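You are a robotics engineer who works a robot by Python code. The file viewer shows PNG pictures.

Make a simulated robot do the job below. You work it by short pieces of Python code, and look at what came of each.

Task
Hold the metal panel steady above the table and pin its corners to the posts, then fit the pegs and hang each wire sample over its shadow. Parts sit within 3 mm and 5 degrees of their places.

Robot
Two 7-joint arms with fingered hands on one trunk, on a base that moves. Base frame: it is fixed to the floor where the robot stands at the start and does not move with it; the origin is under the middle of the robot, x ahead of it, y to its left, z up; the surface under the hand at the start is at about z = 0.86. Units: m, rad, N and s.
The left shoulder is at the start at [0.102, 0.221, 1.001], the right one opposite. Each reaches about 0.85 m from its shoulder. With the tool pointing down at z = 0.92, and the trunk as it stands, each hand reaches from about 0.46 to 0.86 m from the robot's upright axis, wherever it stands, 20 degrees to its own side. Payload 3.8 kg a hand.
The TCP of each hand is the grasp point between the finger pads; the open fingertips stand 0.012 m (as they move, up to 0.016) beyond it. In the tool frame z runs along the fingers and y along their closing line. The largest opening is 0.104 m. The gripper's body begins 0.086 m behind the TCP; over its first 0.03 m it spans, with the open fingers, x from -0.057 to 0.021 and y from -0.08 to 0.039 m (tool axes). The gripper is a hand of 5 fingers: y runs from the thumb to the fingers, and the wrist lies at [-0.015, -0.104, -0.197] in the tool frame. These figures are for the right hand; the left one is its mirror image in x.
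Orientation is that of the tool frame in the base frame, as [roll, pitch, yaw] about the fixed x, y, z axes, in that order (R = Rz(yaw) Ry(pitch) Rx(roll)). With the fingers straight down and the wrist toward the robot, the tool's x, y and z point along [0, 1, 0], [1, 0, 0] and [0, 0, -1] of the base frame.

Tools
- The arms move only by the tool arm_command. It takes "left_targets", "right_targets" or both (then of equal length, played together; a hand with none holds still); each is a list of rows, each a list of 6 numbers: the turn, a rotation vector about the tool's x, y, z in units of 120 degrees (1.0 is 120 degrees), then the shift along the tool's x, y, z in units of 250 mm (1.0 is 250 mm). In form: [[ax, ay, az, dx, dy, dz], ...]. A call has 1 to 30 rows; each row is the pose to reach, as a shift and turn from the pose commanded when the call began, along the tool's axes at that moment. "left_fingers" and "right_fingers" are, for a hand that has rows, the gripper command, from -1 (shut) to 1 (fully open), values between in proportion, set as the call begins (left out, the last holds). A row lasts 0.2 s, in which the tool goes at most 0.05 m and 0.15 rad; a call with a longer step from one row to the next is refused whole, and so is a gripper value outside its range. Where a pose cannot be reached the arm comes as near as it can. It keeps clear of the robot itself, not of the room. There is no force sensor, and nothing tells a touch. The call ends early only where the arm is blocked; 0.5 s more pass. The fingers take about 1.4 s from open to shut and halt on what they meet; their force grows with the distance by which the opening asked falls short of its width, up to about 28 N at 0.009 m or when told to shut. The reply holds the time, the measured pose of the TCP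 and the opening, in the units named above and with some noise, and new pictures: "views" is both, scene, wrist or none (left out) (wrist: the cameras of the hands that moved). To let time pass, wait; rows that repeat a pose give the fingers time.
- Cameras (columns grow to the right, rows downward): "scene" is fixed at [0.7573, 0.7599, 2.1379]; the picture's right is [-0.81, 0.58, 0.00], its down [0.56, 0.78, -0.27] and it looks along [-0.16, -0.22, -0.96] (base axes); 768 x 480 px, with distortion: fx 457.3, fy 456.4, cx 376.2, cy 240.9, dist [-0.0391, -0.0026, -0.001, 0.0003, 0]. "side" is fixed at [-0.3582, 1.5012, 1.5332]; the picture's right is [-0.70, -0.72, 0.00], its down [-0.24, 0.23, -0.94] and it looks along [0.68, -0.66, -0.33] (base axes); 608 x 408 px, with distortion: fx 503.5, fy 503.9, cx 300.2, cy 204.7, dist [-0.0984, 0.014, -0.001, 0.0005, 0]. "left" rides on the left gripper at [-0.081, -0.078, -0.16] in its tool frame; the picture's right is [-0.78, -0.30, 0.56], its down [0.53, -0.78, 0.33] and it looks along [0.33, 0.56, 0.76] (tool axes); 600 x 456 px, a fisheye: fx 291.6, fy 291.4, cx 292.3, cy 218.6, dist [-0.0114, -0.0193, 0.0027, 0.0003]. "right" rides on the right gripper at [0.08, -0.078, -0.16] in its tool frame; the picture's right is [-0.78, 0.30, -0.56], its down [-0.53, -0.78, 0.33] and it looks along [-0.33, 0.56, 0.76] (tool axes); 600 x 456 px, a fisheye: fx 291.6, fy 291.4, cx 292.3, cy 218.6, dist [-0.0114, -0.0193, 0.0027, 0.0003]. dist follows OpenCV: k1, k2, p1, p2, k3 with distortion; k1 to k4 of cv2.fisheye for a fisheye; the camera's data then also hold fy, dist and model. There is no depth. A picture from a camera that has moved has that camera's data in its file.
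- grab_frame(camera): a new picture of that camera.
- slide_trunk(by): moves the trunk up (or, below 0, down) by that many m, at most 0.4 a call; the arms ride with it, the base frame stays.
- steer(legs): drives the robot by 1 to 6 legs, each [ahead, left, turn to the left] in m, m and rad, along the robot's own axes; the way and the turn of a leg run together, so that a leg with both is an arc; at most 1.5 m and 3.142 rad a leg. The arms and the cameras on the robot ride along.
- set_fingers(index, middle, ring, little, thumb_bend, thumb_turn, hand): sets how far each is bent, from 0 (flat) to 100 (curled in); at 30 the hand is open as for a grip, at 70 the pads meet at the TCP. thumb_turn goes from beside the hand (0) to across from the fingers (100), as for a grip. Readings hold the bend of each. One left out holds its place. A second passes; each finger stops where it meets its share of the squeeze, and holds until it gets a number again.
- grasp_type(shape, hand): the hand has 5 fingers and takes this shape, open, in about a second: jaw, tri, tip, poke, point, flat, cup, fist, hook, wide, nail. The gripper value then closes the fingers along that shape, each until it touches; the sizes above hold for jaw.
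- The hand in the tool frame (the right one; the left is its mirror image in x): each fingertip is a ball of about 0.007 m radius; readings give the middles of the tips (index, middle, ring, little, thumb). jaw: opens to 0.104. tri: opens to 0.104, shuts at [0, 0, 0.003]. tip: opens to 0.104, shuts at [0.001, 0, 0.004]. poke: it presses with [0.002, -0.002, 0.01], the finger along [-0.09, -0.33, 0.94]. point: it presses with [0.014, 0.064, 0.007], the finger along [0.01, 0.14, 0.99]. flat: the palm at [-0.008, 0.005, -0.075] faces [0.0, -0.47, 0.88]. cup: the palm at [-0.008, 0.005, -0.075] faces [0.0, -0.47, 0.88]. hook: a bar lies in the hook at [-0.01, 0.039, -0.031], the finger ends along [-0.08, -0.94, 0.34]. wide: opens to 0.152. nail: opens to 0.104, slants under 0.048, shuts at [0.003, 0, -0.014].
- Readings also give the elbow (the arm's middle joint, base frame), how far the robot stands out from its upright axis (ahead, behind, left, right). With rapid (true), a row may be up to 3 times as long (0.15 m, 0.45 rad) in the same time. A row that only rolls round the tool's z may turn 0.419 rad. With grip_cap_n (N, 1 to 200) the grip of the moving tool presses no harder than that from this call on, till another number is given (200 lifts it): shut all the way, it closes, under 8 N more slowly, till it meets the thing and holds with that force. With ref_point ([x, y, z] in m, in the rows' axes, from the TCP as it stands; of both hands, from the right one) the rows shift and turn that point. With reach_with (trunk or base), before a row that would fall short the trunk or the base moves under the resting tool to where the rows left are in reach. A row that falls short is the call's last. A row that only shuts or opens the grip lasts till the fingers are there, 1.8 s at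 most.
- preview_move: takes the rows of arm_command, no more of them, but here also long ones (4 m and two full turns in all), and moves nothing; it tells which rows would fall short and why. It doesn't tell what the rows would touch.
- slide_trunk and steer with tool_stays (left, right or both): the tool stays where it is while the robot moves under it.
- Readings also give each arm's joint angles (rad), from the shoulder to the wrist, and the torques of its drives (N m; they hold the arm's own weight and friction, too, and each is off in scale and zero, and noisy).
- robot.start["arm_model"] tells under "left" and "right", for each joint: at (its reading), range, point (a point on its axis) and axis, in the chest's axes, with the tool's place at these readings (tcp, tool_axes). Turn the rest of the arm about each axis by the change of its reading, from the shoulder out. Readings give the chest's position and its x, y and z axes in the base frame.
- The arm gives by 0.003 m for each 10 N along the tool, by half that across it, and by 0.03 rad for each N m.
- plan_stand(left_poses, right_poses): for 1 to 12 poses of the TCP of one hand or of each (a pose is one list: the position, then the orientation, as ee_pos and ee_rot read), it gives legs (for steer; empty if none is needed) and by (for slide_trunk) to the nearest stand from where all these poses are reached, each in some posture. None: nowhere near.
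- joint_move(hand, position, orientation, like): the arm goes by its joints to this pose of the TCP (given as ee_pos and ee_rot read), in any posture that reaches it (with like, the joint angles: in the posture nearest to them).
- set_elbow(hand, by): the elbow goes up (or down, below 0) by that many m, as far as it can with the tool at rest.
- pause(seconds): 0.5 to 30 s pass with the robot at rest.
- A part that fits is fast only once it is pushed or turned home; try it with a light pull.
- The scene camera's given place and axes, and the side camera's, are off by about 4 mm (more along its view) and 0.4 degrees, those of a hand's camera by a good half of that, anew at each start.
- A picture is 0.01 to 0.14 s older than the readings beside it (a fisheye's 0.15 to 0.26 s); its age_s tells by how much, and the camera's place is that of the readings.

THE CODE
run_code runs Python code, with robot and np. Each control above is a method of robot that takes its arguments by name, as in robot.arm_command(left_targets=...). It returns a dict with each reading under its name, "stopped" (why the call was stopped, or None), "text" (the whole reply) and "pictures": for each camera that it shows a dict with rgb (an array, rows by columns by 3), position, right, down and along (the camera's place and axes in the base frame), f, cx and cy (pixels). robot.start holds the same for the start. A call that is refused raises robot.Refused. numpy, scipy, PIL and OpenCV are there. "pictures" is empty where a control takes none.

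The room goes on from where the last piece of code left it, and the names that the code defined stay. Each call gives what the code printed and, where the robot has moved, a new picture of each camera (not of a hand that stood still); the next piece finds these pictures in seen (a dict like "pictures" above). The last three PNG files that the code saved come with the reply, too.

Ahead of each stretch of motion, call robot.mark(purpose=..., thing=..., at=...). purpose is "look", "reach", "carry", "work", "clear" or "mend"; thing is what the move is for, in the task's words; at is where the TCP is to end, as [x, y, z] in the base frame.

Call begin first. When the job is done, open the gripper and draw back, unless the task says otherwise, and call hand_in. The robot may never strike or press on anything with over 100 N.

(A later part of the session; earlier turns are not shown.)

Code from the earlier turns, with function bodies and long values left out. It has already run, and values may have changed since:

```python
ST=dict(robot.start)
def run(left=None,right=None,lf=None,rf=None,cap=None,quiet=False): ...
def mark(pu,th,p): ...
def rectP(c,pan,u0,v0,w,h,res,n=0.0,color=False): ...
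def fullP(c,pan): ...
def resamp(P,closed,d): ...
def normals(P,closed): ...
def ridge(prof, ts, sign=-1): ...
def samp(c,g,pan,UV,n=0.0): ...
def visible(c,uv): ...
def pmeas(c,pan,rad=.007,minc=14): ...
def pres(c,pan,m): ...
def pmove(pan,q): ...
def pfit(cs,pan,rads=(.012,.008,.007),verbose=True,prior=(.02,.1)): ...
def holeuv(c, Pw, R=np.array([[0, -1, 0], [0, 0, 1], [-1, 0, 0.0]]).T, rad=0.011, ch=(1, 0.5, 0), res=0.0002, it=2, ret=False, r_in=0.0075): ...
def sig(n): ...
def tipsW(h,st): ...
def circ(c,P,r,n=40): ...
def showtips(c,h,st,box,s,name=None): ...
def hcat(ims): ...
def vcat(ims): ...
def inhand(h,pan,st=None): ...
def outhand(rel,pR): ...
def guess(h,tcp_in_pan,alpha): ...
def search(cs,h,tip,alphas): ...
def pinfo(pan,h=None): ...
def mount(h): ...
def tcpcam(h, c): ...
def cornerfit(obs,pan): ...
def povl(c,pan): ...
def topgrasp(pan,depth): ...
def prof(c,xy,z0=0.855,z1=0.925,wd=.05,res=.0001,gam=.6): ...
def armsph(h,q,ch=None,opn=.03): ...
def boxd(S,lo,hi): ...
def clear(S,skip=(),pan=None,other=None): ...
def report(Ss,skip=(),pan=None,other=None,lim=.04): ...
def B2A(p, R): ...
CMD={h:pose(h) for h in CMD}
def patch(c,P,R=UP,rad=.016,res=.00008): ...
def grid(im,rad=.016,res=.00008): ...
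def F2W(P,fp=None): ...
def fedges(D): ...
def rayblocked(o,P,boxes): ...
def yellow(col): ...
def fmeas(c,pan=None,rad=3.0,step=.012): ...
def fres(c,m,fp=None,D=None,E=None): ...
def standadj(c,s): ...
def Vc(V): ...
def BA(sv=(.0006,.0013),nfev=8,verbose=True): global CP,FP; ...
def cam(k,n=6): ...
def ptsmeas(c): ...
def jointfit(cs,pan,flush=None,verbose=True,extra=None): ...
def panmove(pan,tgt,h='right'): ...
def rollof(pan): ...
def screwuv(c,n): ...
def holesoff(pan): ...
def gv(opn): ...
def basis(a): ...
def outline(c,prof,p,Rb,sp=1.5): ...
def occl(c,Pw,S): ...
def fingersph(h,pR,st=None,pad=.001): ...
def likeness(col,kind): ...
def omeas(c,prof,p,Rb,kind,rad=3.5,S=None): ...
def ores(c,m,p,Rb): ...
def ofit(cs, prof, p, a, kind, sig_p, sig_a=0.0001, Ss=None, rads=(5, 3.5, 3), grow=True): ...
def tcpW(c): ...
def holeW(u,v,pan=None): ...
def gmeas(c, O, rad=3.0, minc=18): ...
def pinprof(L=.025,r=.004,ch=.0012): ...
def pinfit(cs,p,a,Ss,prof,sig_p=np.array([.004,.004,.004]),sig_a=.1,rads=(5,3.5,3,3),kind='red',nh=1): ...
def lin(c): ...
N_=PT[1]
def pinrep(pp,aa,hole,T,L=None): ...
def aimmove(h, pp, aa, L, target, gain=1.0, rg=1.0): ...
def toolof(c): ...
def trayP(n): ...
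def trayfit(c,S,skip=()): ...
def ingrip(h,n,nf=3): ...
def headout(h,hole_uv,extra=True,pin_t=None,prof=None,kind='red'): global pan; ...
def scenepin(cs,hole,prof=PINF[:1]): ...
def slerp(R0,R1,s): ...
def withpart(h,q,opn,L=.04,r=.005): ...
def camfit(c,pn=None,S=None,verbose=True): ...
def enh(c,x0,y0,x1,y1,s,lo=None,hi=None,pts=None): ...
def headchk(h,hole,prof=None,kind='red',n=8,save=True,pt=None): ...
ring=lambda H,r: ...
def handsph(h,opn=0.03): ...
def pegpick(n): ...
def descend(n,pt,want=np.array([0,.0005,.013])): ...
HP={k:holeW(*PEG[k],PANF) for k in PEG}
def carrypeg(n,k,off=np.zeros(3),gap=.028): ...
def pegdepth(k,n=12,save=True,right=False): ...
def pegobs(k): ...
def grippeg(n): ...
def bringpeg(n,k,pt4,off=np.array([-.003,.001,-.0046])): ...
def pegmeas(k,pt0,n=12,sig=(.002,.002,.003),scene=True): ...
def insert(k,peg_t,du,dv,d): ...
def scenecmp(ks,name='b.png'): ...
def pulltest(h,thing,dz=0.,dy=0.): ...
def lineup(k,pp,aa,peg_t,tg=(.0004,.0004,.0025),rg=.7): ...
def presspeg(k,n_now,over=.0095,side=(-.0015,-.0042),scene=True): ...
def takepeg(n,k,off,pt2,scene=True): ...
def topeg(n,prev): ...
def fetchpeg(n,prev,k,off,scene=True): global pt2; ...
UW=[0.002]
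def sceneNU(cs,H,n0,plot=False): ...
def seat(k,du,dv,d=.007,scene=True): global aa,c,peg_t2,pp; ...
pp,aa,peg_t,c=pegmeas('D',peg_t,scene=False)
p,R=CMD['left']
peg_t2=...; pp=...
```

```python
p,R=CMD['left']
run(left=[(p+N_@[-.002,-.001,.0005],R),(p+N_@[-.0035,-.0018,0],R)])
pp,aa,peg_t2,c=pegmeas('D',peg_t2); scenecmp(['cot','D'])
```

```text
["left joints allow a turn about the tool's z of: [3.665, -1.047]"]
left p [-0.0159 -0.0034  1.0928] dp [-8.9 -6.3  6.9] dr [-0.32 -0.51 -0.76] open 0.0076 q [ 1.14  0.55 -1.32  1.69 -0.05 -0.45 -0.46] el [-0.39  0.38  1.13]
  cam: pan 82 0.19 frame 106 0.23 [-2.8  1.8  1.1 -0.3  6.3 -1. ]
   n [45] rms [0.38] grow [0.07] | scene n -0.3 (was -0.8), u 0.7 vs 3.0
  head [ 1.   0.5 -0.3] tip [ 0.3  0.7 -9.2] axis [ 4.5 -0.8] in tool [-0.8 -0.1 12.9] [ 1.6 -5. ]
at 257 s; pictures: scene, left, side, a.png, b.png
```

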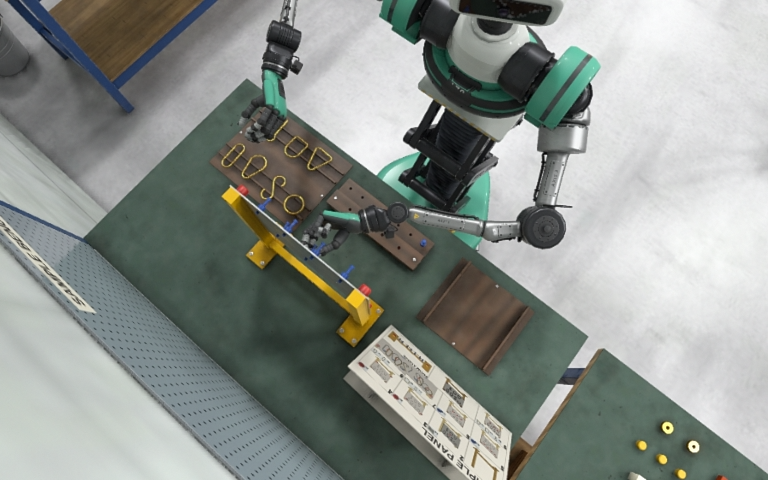

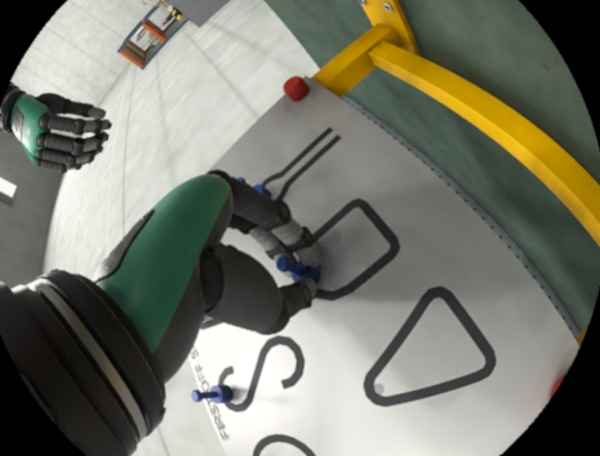

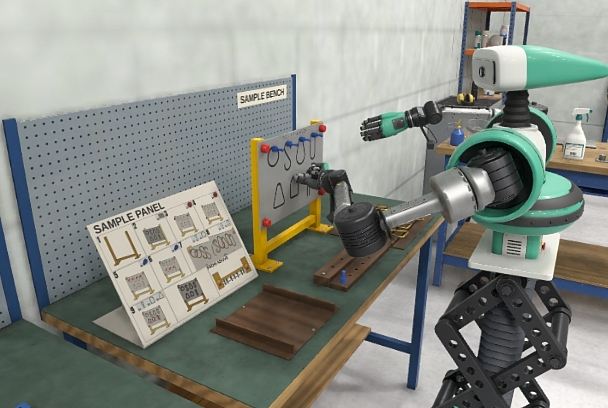

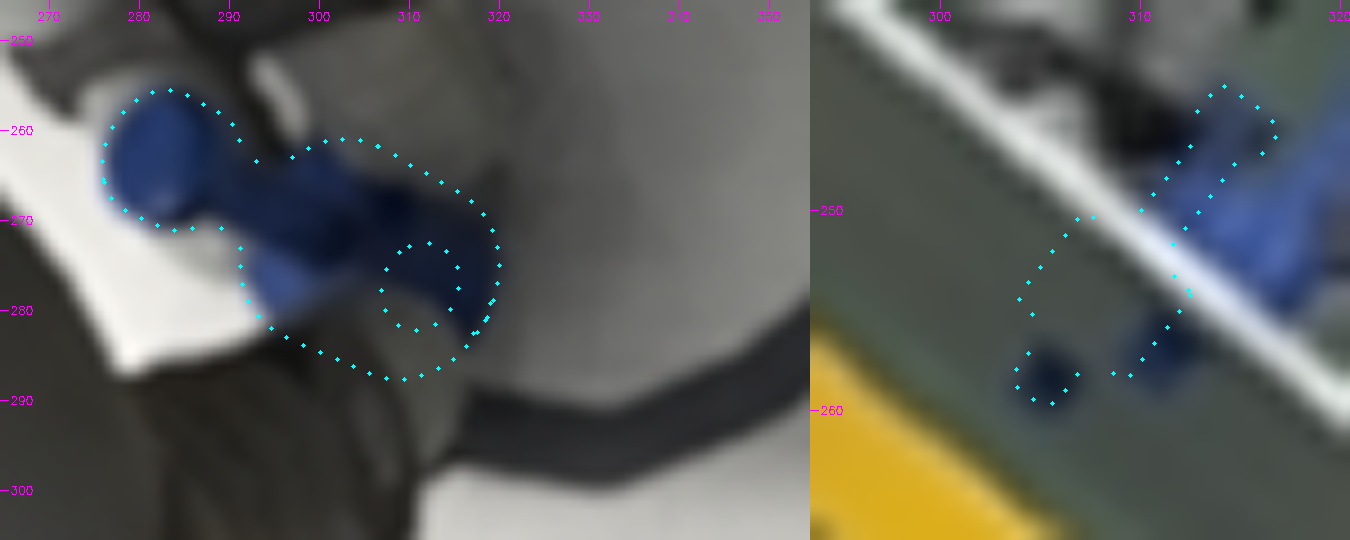

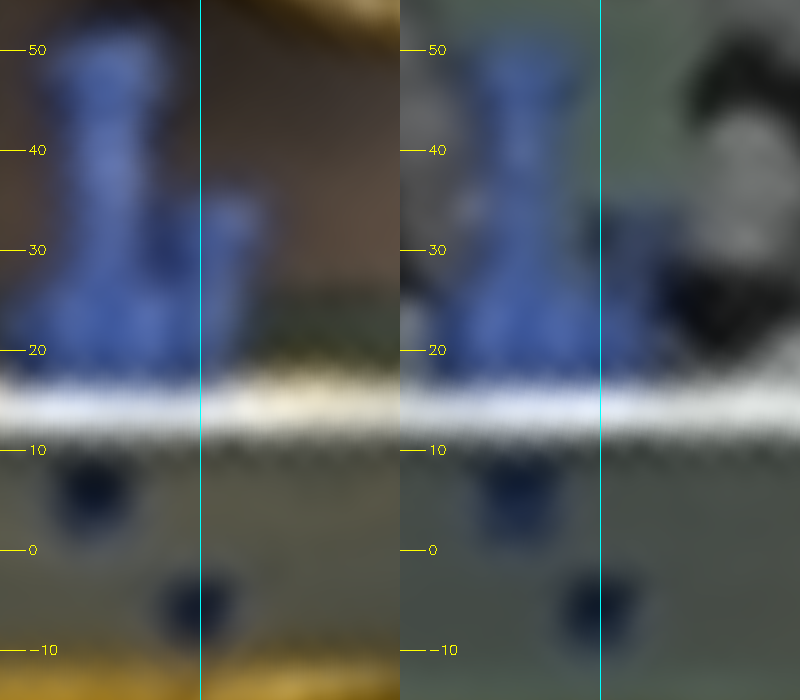

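```python
pulltest('left','peg',.0045,-.004); pp,aa,peg_t2,c=pegmeas('D',peg_t2); scenecmp(['cot','D'])
```

```text
["left joints allow a turn about the tool's z of: [3.665, -1.047]"]
left p [-1.7800e-02 -5.0000e-04  1.0915e+00] dp [4.1 0.5 0.1] dr [-0.04 -0.03  0.08] open 0.0072 q [ 1.14  0.56 -1.32  1.73 -0.04 -0.49 -0.46] el [-0.39  0.38  1.13]
  cam: pan 93 0.20 frame 111 0.23 [-2.2  2.3  0.4  0.2  4.5 -0.6]
   n [44] rms [0.62] grow [-0.14] | scene n 0.3 (was 2.4), u -0.3 vs -0.8
  head [-0.2  0.4  0.3] tip [ 0.   0.5 -8.7] axis [-1.5 -0.6] in tool [-0.   1.1 15.1] [3.  1.6]
at 258 s; pictures: scene, right, left, side, a.png, b.png
```

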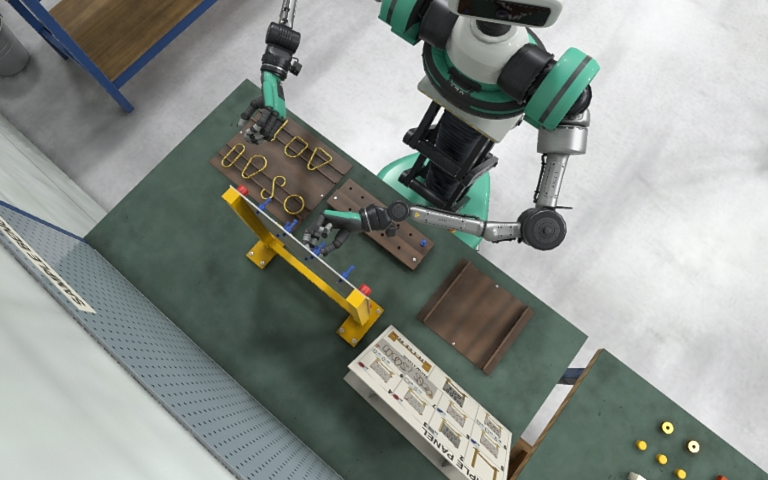

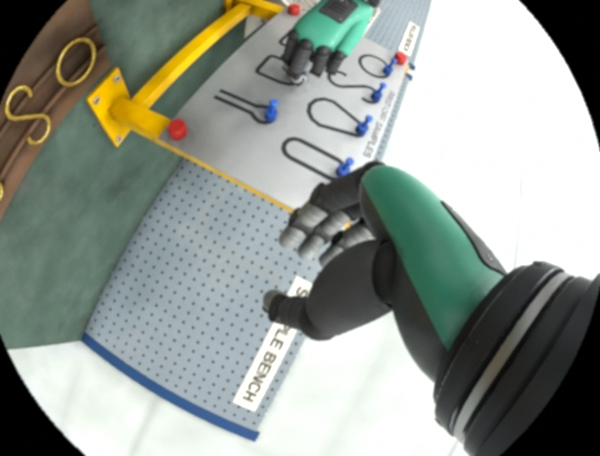

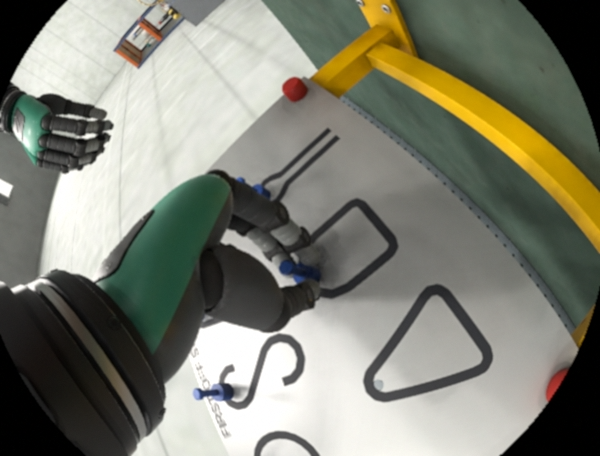

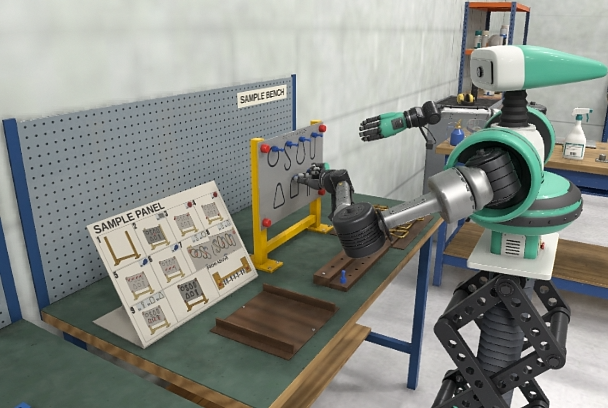

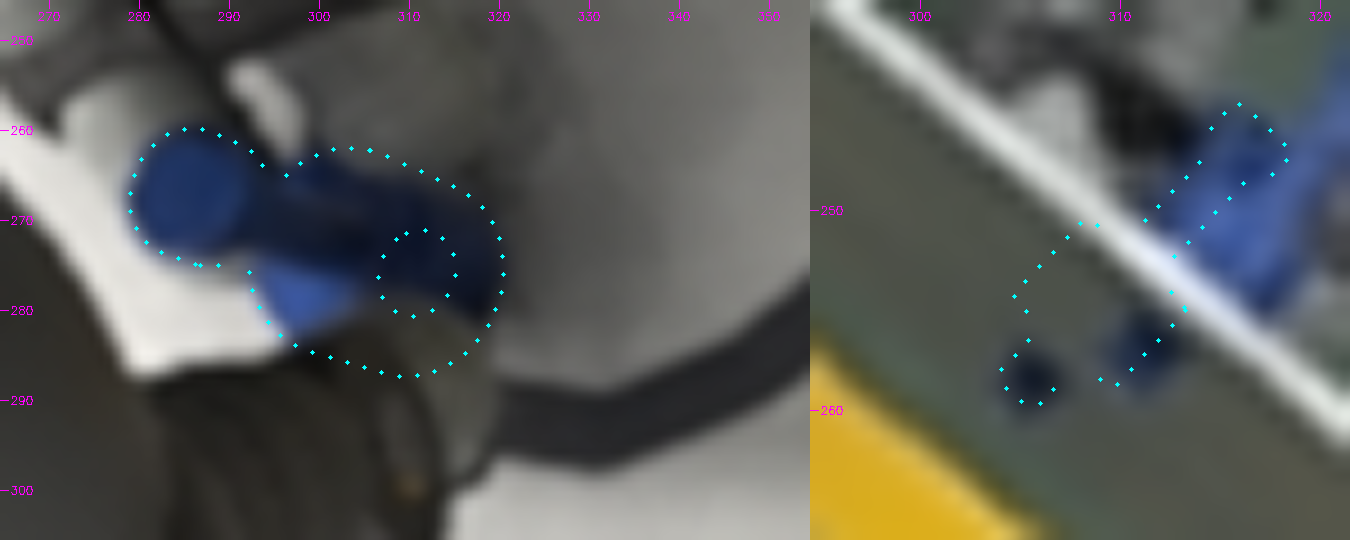

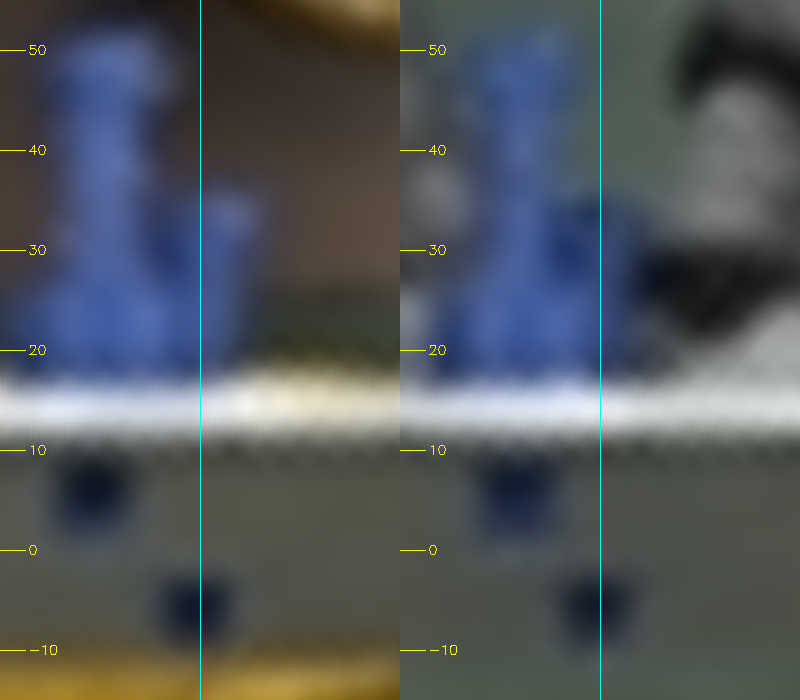

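```python
SIDE=[-.003,-.004]
pp,aa,peg_t,c=fetchpeg('blue6','D','tri',np.array([0,-.0003,-.0042]),scene=False)
scenecmp(['D','tri'])
```

```text
17 rows, margin 0.30 err 0.0000
clear: {'peg_Dk': (8, 0), 'peg_D': (11, 0), 'blue6k': (14, 16), 'panel': (17, 0)}
["left joints allow a turn about the tool's z of: [3.665, -1.047]"]
  cam: pan 105 0.20 frame 109 0.29 [-4.3  2.6  0.9  0.   7.  -0.6]
   left n [74] rms [0.42] grow [-0.19] [0.1 0.1 0.3]
   scene n [10] rms [0.34] grow [-0.53] [-0.1 -0.   2. ]
["left joints allow a turn about the tool's z of: [2.967, -2.793]"]
left p [-0.2598  0.1689  0.9318] dp [2.1 0.2 1.2] dr [ 0.29 -0.2   0.04] open 0.0278 q [ 0.99  1.18 -1.24  2.1   1.5  -0.87 -0.44] el [-0.51  0.51  1.18]
n [60] rms [0.33] grow [-0.05] cam corr [0. 0. 0. 0. 0. 0.] in tool [-0.3  0.2 57.7] at [-0.2583  0.1691  0.8748]
["left joints allow a turn about the tool's z of: [2.967, -2.094]"]
left p [-0.2618  0.1691  0.8874] dp [ 1.4 -0.8 -0.5] dr [ 0.38 -0.29  0.15] open 0.0278 q [ 0.96  1.15 -1.32  2.04  1.44 -0.77 -0.47] el [-0.51  0.5   1.16]
n [80] rms [0.5] grow [0.03] cam corr [0. 0. 0. 0. 0. 0.] in tool [ 1.   1.  14.7] at [-0.2605  0.1678  0.8748]
["left joints allow a turn about the tool's z of: [2.967, -2.094]"]
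[[-0.0093, 0.0078, 0.0042], [0.0089, 0.0118, 0.0041], [0.0003, -0.0128, 0.0029]] 0.0099
n [48] rms [0.38] grow [0.33] cam corr [0. 0. 0. 0. 0. 0.] in tool [ 2.4  0.2 15.1] at [-0.2595  0.1693  0.8748]
18 rows, margin 0.24 err 0.0000
clear: {'panel': (5, 14), 'trayR': (36, 0)}
["left joints allow a turn about the tool's z of: [3.665, -1.571]"]
left p [-0.0312  0.0875  1.0903] dp [ 1.1 -0.8  0.9] dr [ 0.19 -0.05 -0.06] open 0.0088 q [ 1.02  0.82 -1.21  1.87 -0.04 -0.35 -0.5 ] el [-0.44  0.44  1.13]
  cam: pan 145 0.15 frame 156 0.86 [-2.9  2.  -0.4 -0.5  6.8  0.6]
  head [ 0.   1.  15.6] tip [-0.2  0.7  6.6] axis [1.2 1.8] in tool [ 1.5  0.  13. ] [-1.7 -0.5]
at 270 s; pictures: scene, left, side, a.png, b.png
```

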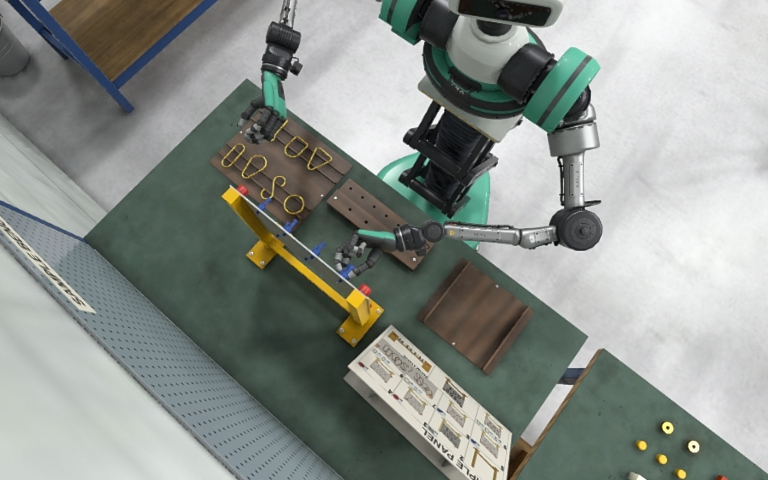

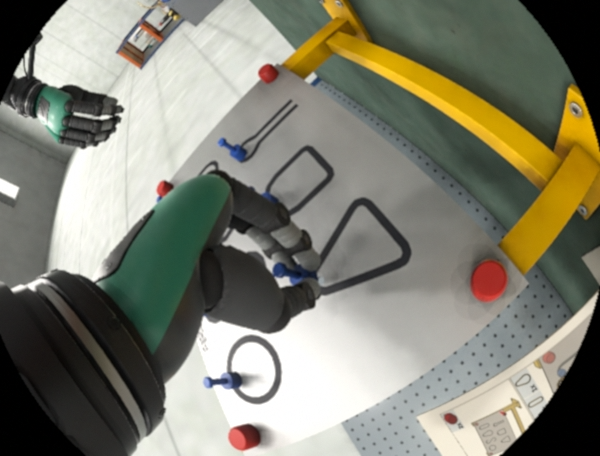

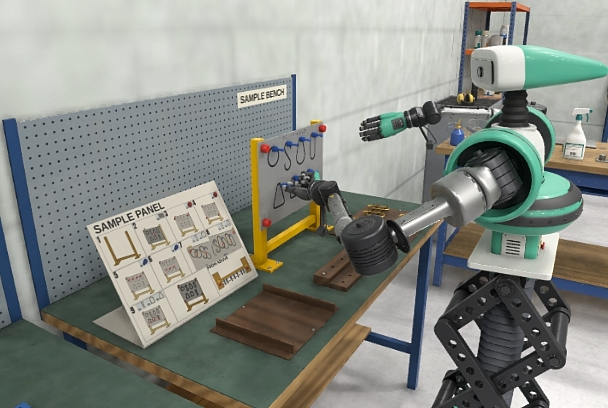

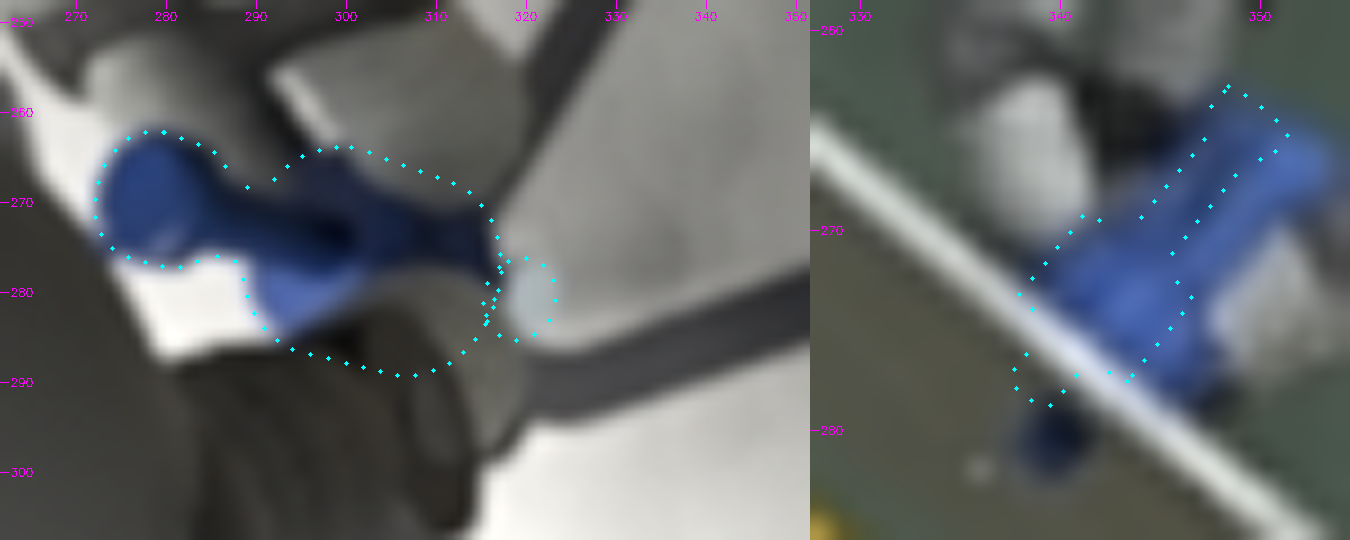

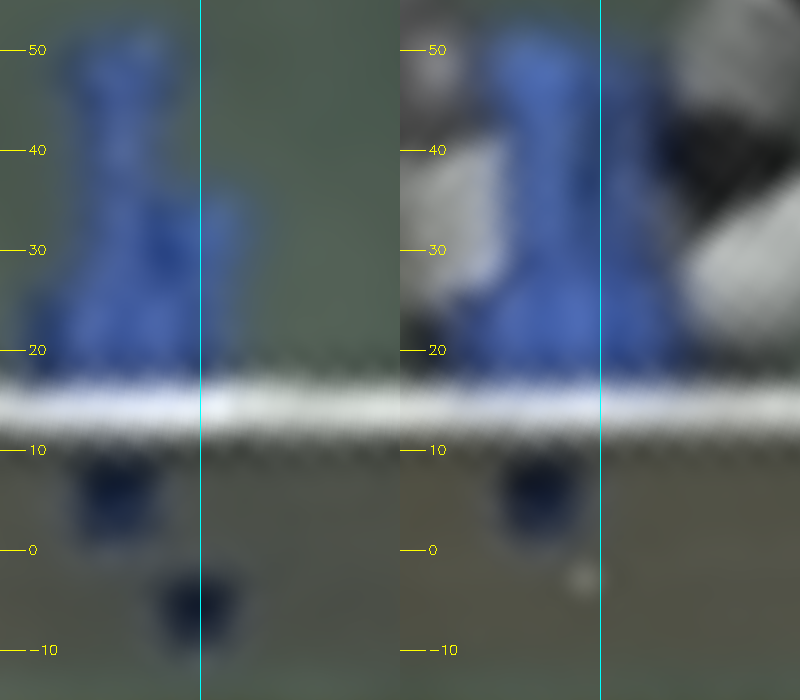

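```python
UW[0]=.004
print(seat('tri',0,-.0003,.0125)); scenecmp(['D','tri'])
```

```text
["left joints allow a turn about the tool's z of: [3.665, -1.571]"]
left p [-0.0254  0.0872  1.0912] dp [-5.5 -1.1  2.1] dr [ 0.07 -0.06 -0.17] open 0.0095 q [ 1.04  0.8  -1.22  1.83 -0.02 -0.33 -0.51] el [-0.43  0.44  1.13]
  cam: pan 147 0.15 frame 152 0.87 [-3.6  2.2  0.5 -1.6  5.   1.7]
   n [38] rms [0.34] grow [-0.16] | scene n 10.2 (was 9.9), u 1.8 vs 2.5
  head [ 1.7  1.7 10.2] tip [1.7 1.2 1.2] axis [0.4 3.2] in tool [ 1.7  0.5 12.8] [-2.9  0.3]
False
at 271 s; pictures: scene, left, side, a.png, b.png
```

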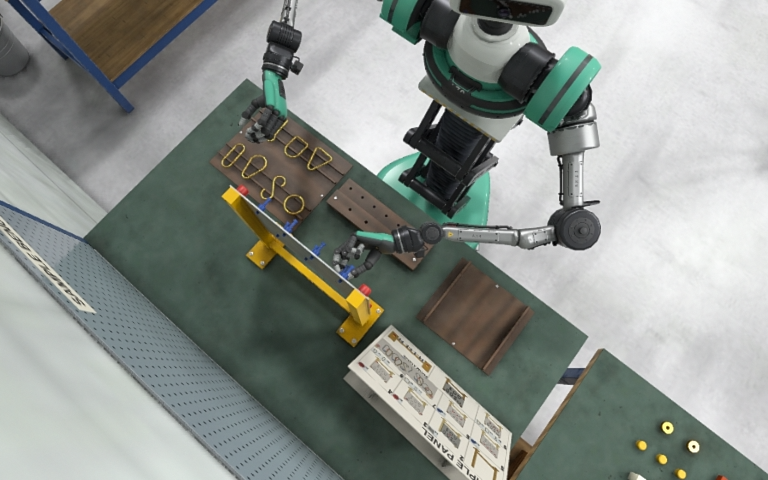

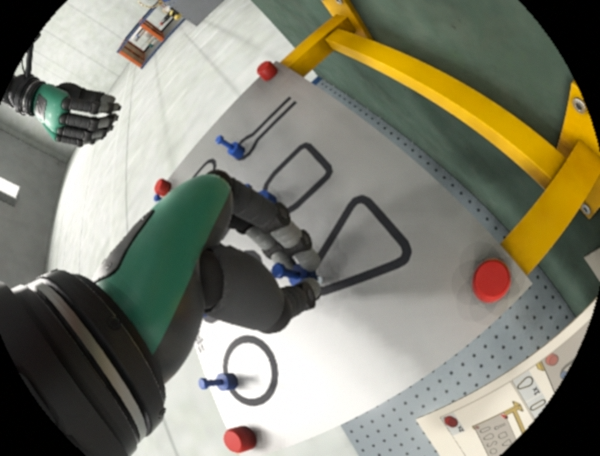

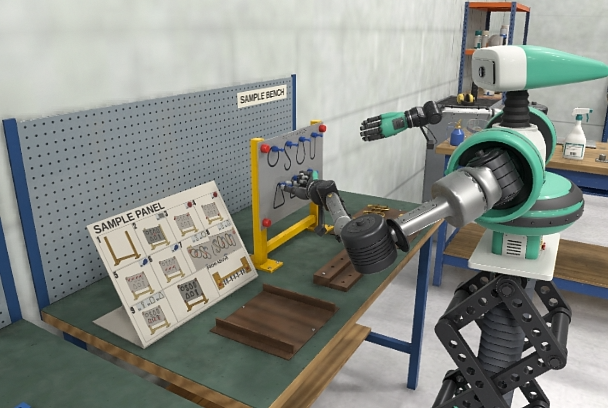

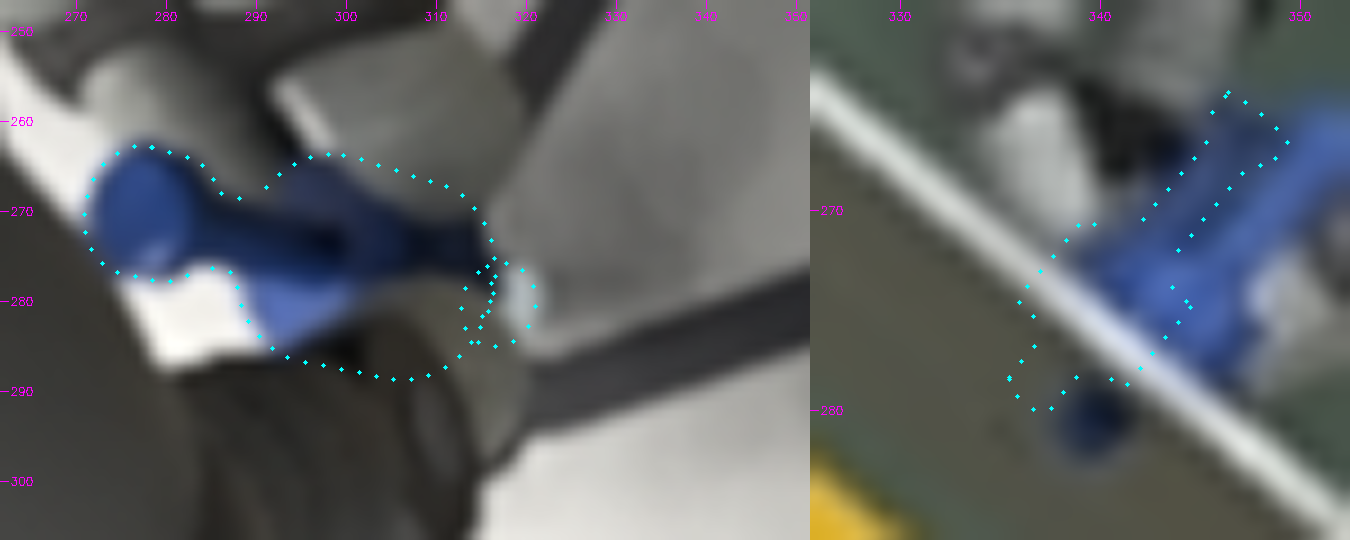

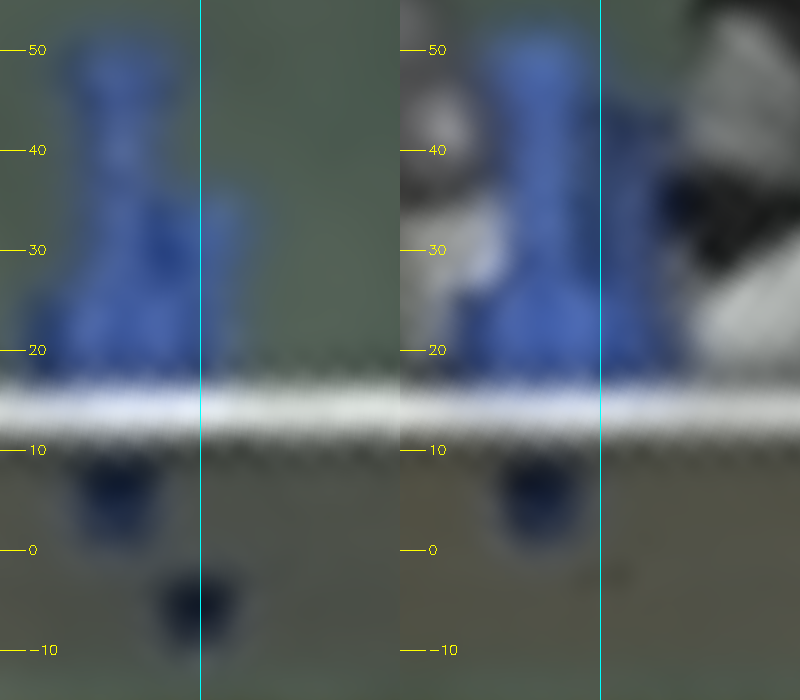

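```python
p,R=CMD['left']; mark('mend','peg',p+N_@[0,0,.006])
run(left=[(p+N_@[-.0003,-.0002,.004],R),(p+N_@[-.001,-.0006,.0068],R)])
pp,aa,peg_t2,c=pegmeas('tri',(np.array([.002,.0007,.0136]),peg_t[1]))
pp,aa,peg_t2,c=pegmeas('tri',(np.array([.002,.0007,.0136]),peg_t[1]),scene=False)
```

```text
["left joints allow a turn about the tool's z of: [3.665, -1.571]"]
left p [-0.026   0.0884  1.0887] dp [ 0.7 -0.9  0.2] dr [ 0.19 -0.05 -0.06] open 0.0089 q [ 1.03  0.81 -1.22  1.84 -0.03 -0.33 -0.51] el [-0.44  0.44  1.13]
  cam: pan 145 0.15 frame 151 0.88 [-3.7  1.4  2.   0.2  5.9 -0.8]
   n [39] rms [0.34] grow [-0.14] | scene n 8.7 (was 9.9), u 0.5 vs 2.1
  head [1.1 2.1 8.7] tip [ 1.   2.  -0.3] axis [1.1 0.8] in tool [ 2.9  0.7 14.9] [-0.7 -0.8]
  cam: pan 145 0.15 frame 151 0.87 [-3.7  1.4  2.   0.2  5.9 -0.8]
  head [0.5 1.7 9.9] tip [0.4 1.6 0.9] axis [1.1 0.7] in tool [ 2.4  0.2 13.7] [-0.6 -0.7]
at 272 s; pictures: scene, side, a.png
```

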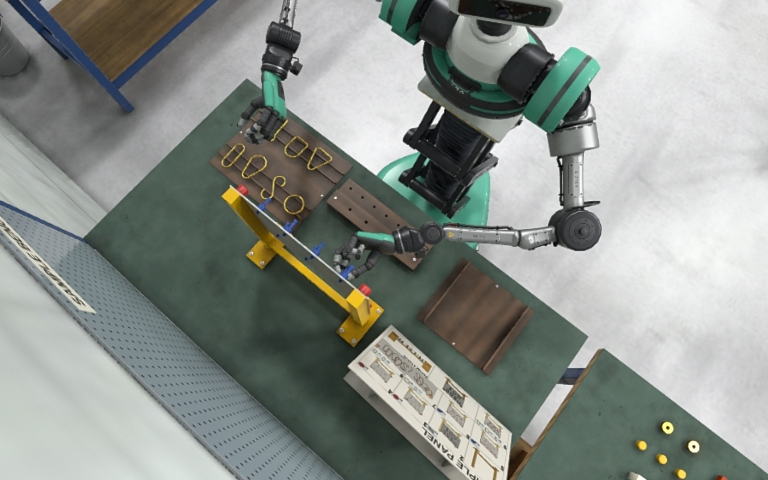

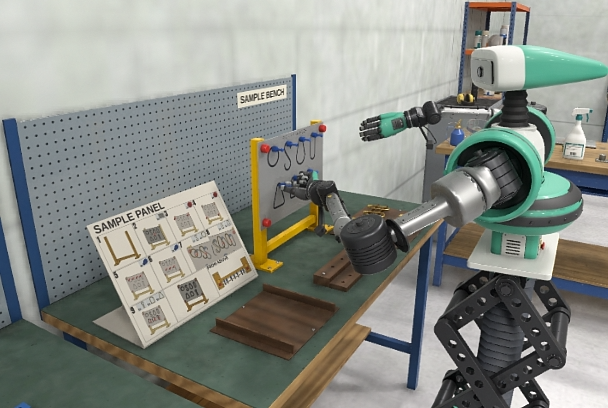

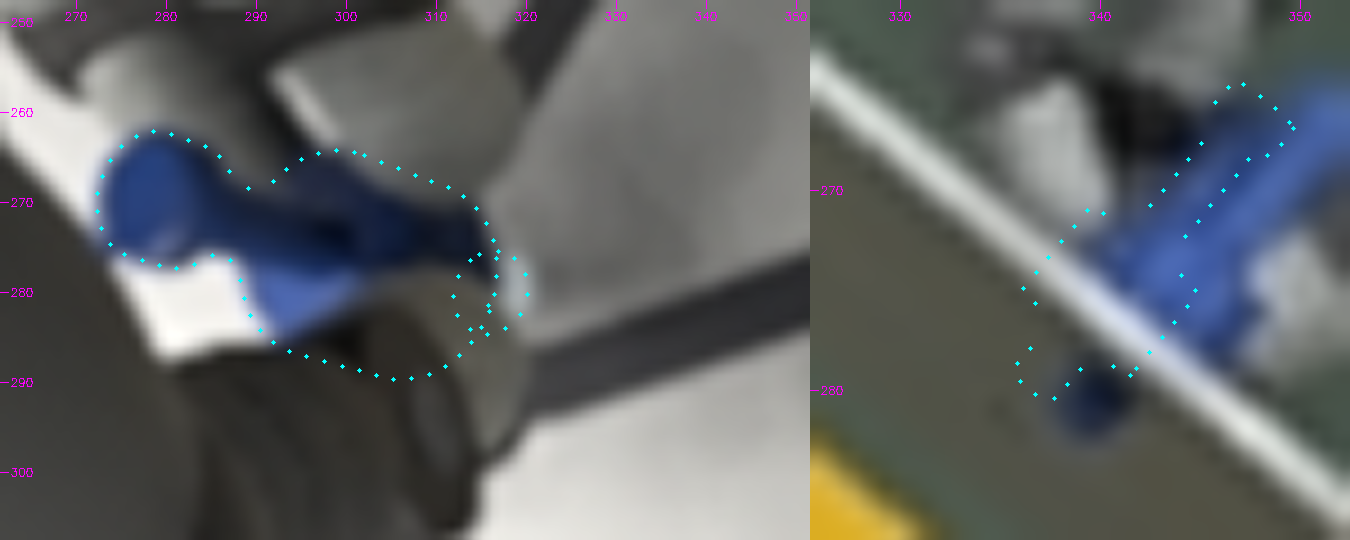

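```python
p,R=CMD['left']
run(left=[(p+N_@[-.0006,-.0015,0],R)])
pp,aa,peg_t2,c=pegmeas('tri',(np.array([.002,.0007,.014]),peg_t[1]))
pp,aa,peg_t2,c=pegmeas('tri',(np.array([.002,.0007,.014]),peg_t[1]),scene=False)
```

```text
["left joints allow a turn about the tool's z of: [3.665, -1.571]"]
left p [-0.0263  0.0896  1.0881] dp [ 0.4 -0.3  1.1] dr [ 0.19 -0.05 -0.06] open 0.0097 q [ 1.02  0.81 -1.21  1.84 -0.03 -0.33 -0.51] el [-0.44  0.44  1.13]
  cam: pan 148 0.15 frame 155 0.86 [-2.2  3.   0.8 -0.9  5.9  0.1]
   n [37] rms [0.28] grow [-0.13] | scene n 10.2 (was 9.4), u 0.2 vs -0.7
  head [-1.1  0.9 10.2] tip [-1.1  0.8  1.2] axis [0.4 0.6] in tool [ 2.3  0.2 13.2] [-0.3  0. ]
  cam: pan 148 0.15 frame 155 0.86 [-2.2  3.   0.8 -0.9  5.9  0.1]
  head [-0.6  1.2  9.4] tip [-0.7  1.1  0.4] axis [0.4 0.6] in tool [ 2.7  0.6 14.1] [-0.3  0.1]
at 272 s; pictures: scene, side, a.png
```

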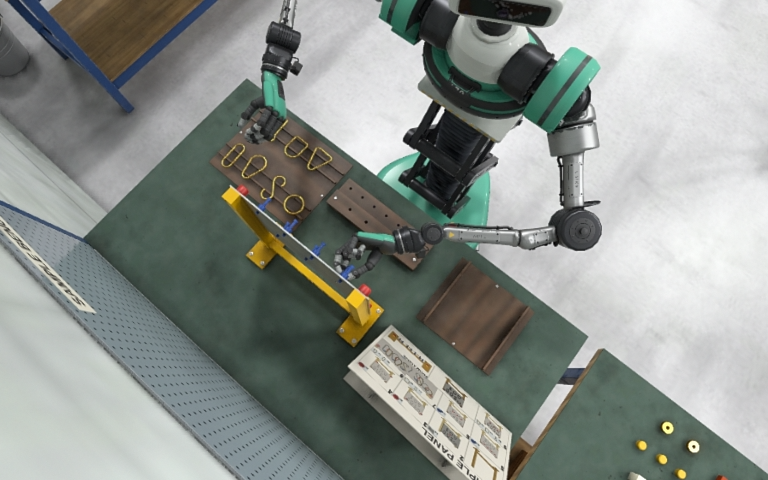

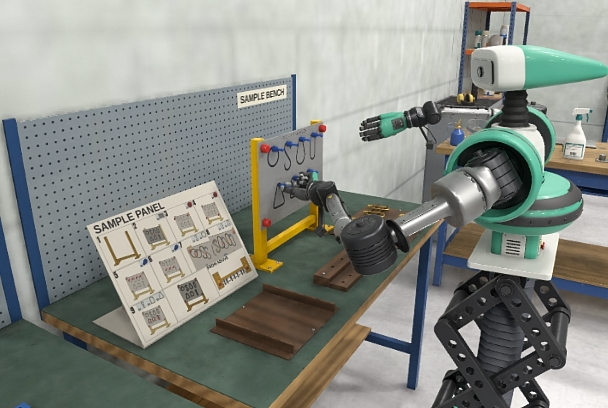

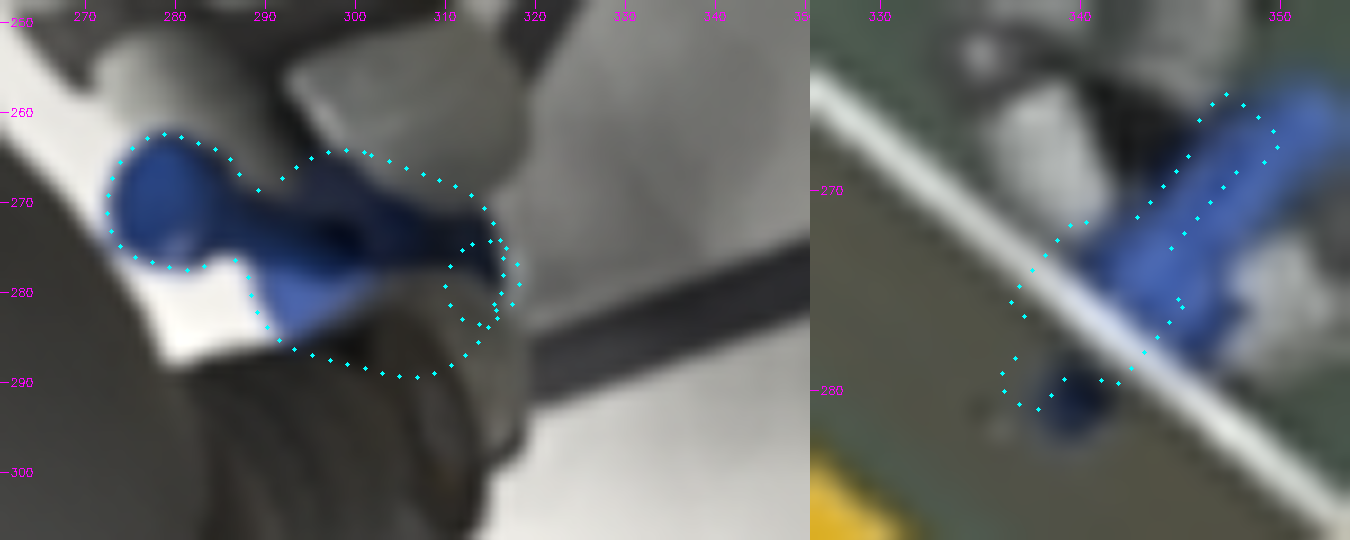

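```python
peg_t=peg_t2
print(seat('tri',.0002,-.0008,.0075)); scenecmp(['D','tri'])
```

```text
["left joints allow a turn about the tool's z of: [3.665, -1.571]"]
left p [-0.0243  0.0899  1.0881] dp [-5.1  0.2  1.9] dr [ 0.07 -0.06 -0.17] open 0.0103 q [ 1.02  0.8  -1.22  1.82 -0.03 -0.32 -0.51] el [-0.44  0.44  1.13]
  cam: pan 145 0.15 frame 159 0.85 [-2.4  2.2 -0.7 -1.3  4.4 -0. ]
   n [36] rms [0.27] grow [-0.09] | scene n 8.6 (was 7.9), u 0.2 vs 0.1
  head [-0.5 -0.5  8.6] tip [-0.7 -0.8 -0.4] axis [1.3 2. ] in tool [ 3.2  0.  13.4] [-1.9 -0.7]
False
at 273 s; pictures: scene, side, a.png, b.png
```

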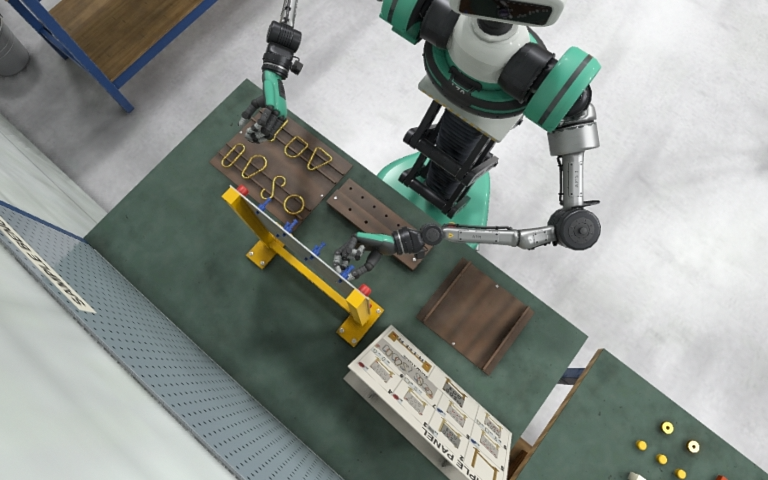

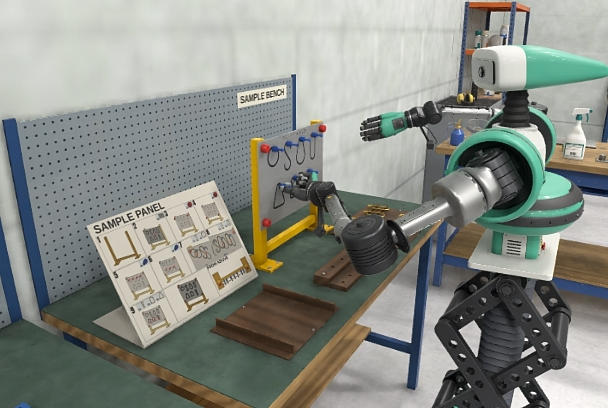

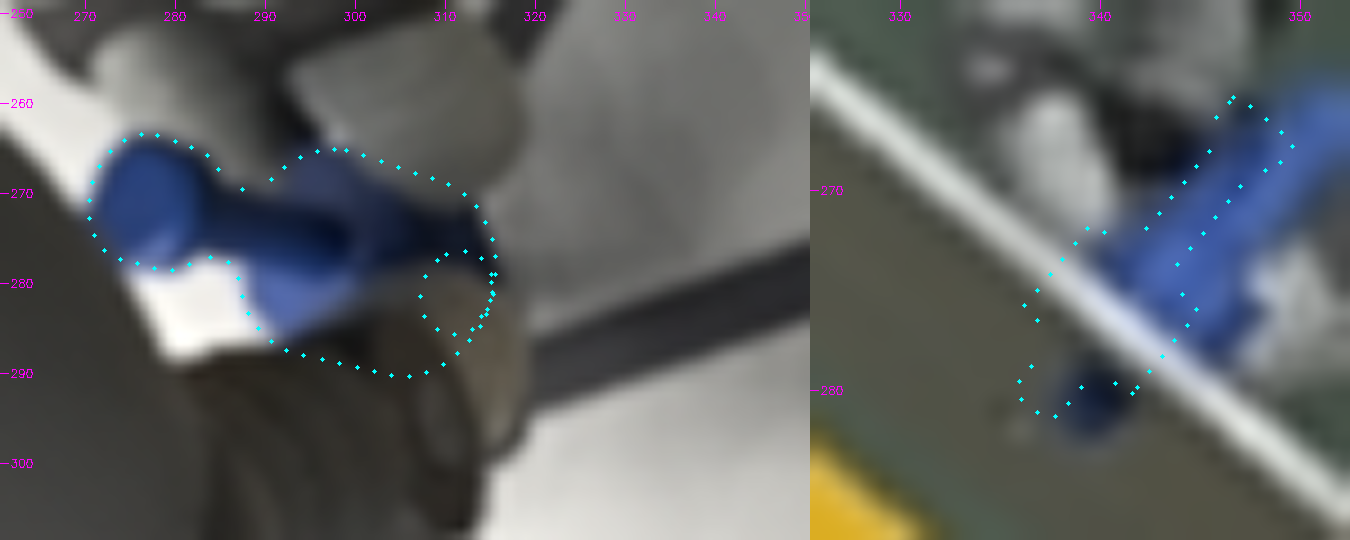

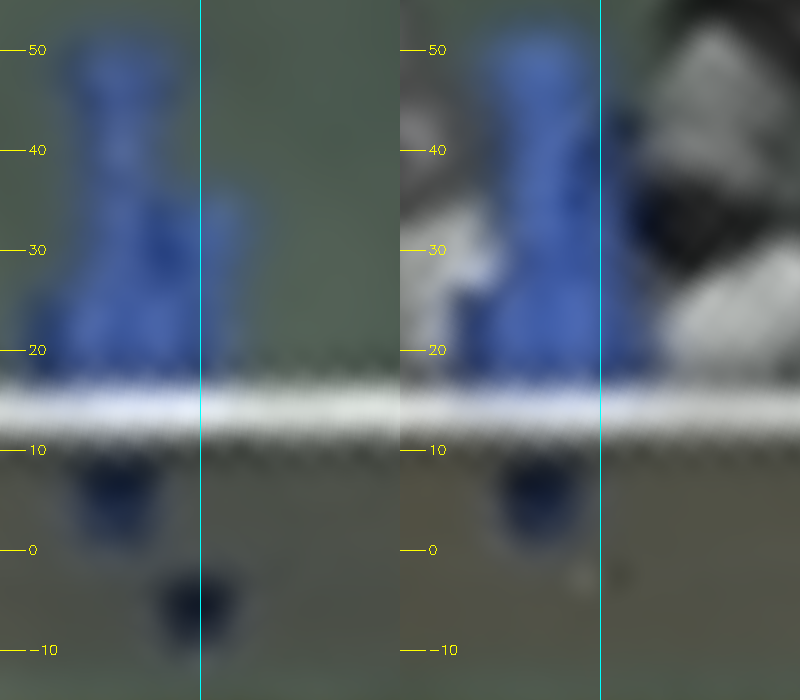

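```python
p,R=CMD['left']; mark('mend','peg',p)
run(left=[(p+N_@[.0005,.0005,.002],R),(p+N_@[.0012,.0012,.0028],R)])
pp,aa,peg_t2,c=pegmeas('tri',peg_t2,scene=False); print(np.round(ST['left_fingertips'],4)[[0,1,4]].tolist()); scenecmp(['D','tri'])
```

```text
["left joints allow a turn about the tool's z of: [3.665, -1.571]"]
left p [-0.0249  0.0874  1.0884] dp [-3.  -1.1  1. ] dr [ 0.07 -0.06 -0.06] open 0.0103 q [ 1.02  0.8  -1.22  1.83 -0.03 -0.33 -0.51] el [-0.44  0.44  1.13]
  cam: pan 145 0.16 frame 157 0.82 [-1.6  3.   0.4  0.1  4.1  0.4]
  head [-0.6 -0.6  8.7] tip [-0.7 -0.9 -0.3] axis [1.1 2.3] in tool [ 3.  -0.1 13.5] [-2.1 -0.4]
[[-0.0072, 0.0059, 0.0032], [0.0088, 0.0116, 0.0022], [0.0004, -0.0112, 0.0019]]
at 274 s; pictures: scene, side, a.png, b.png
```

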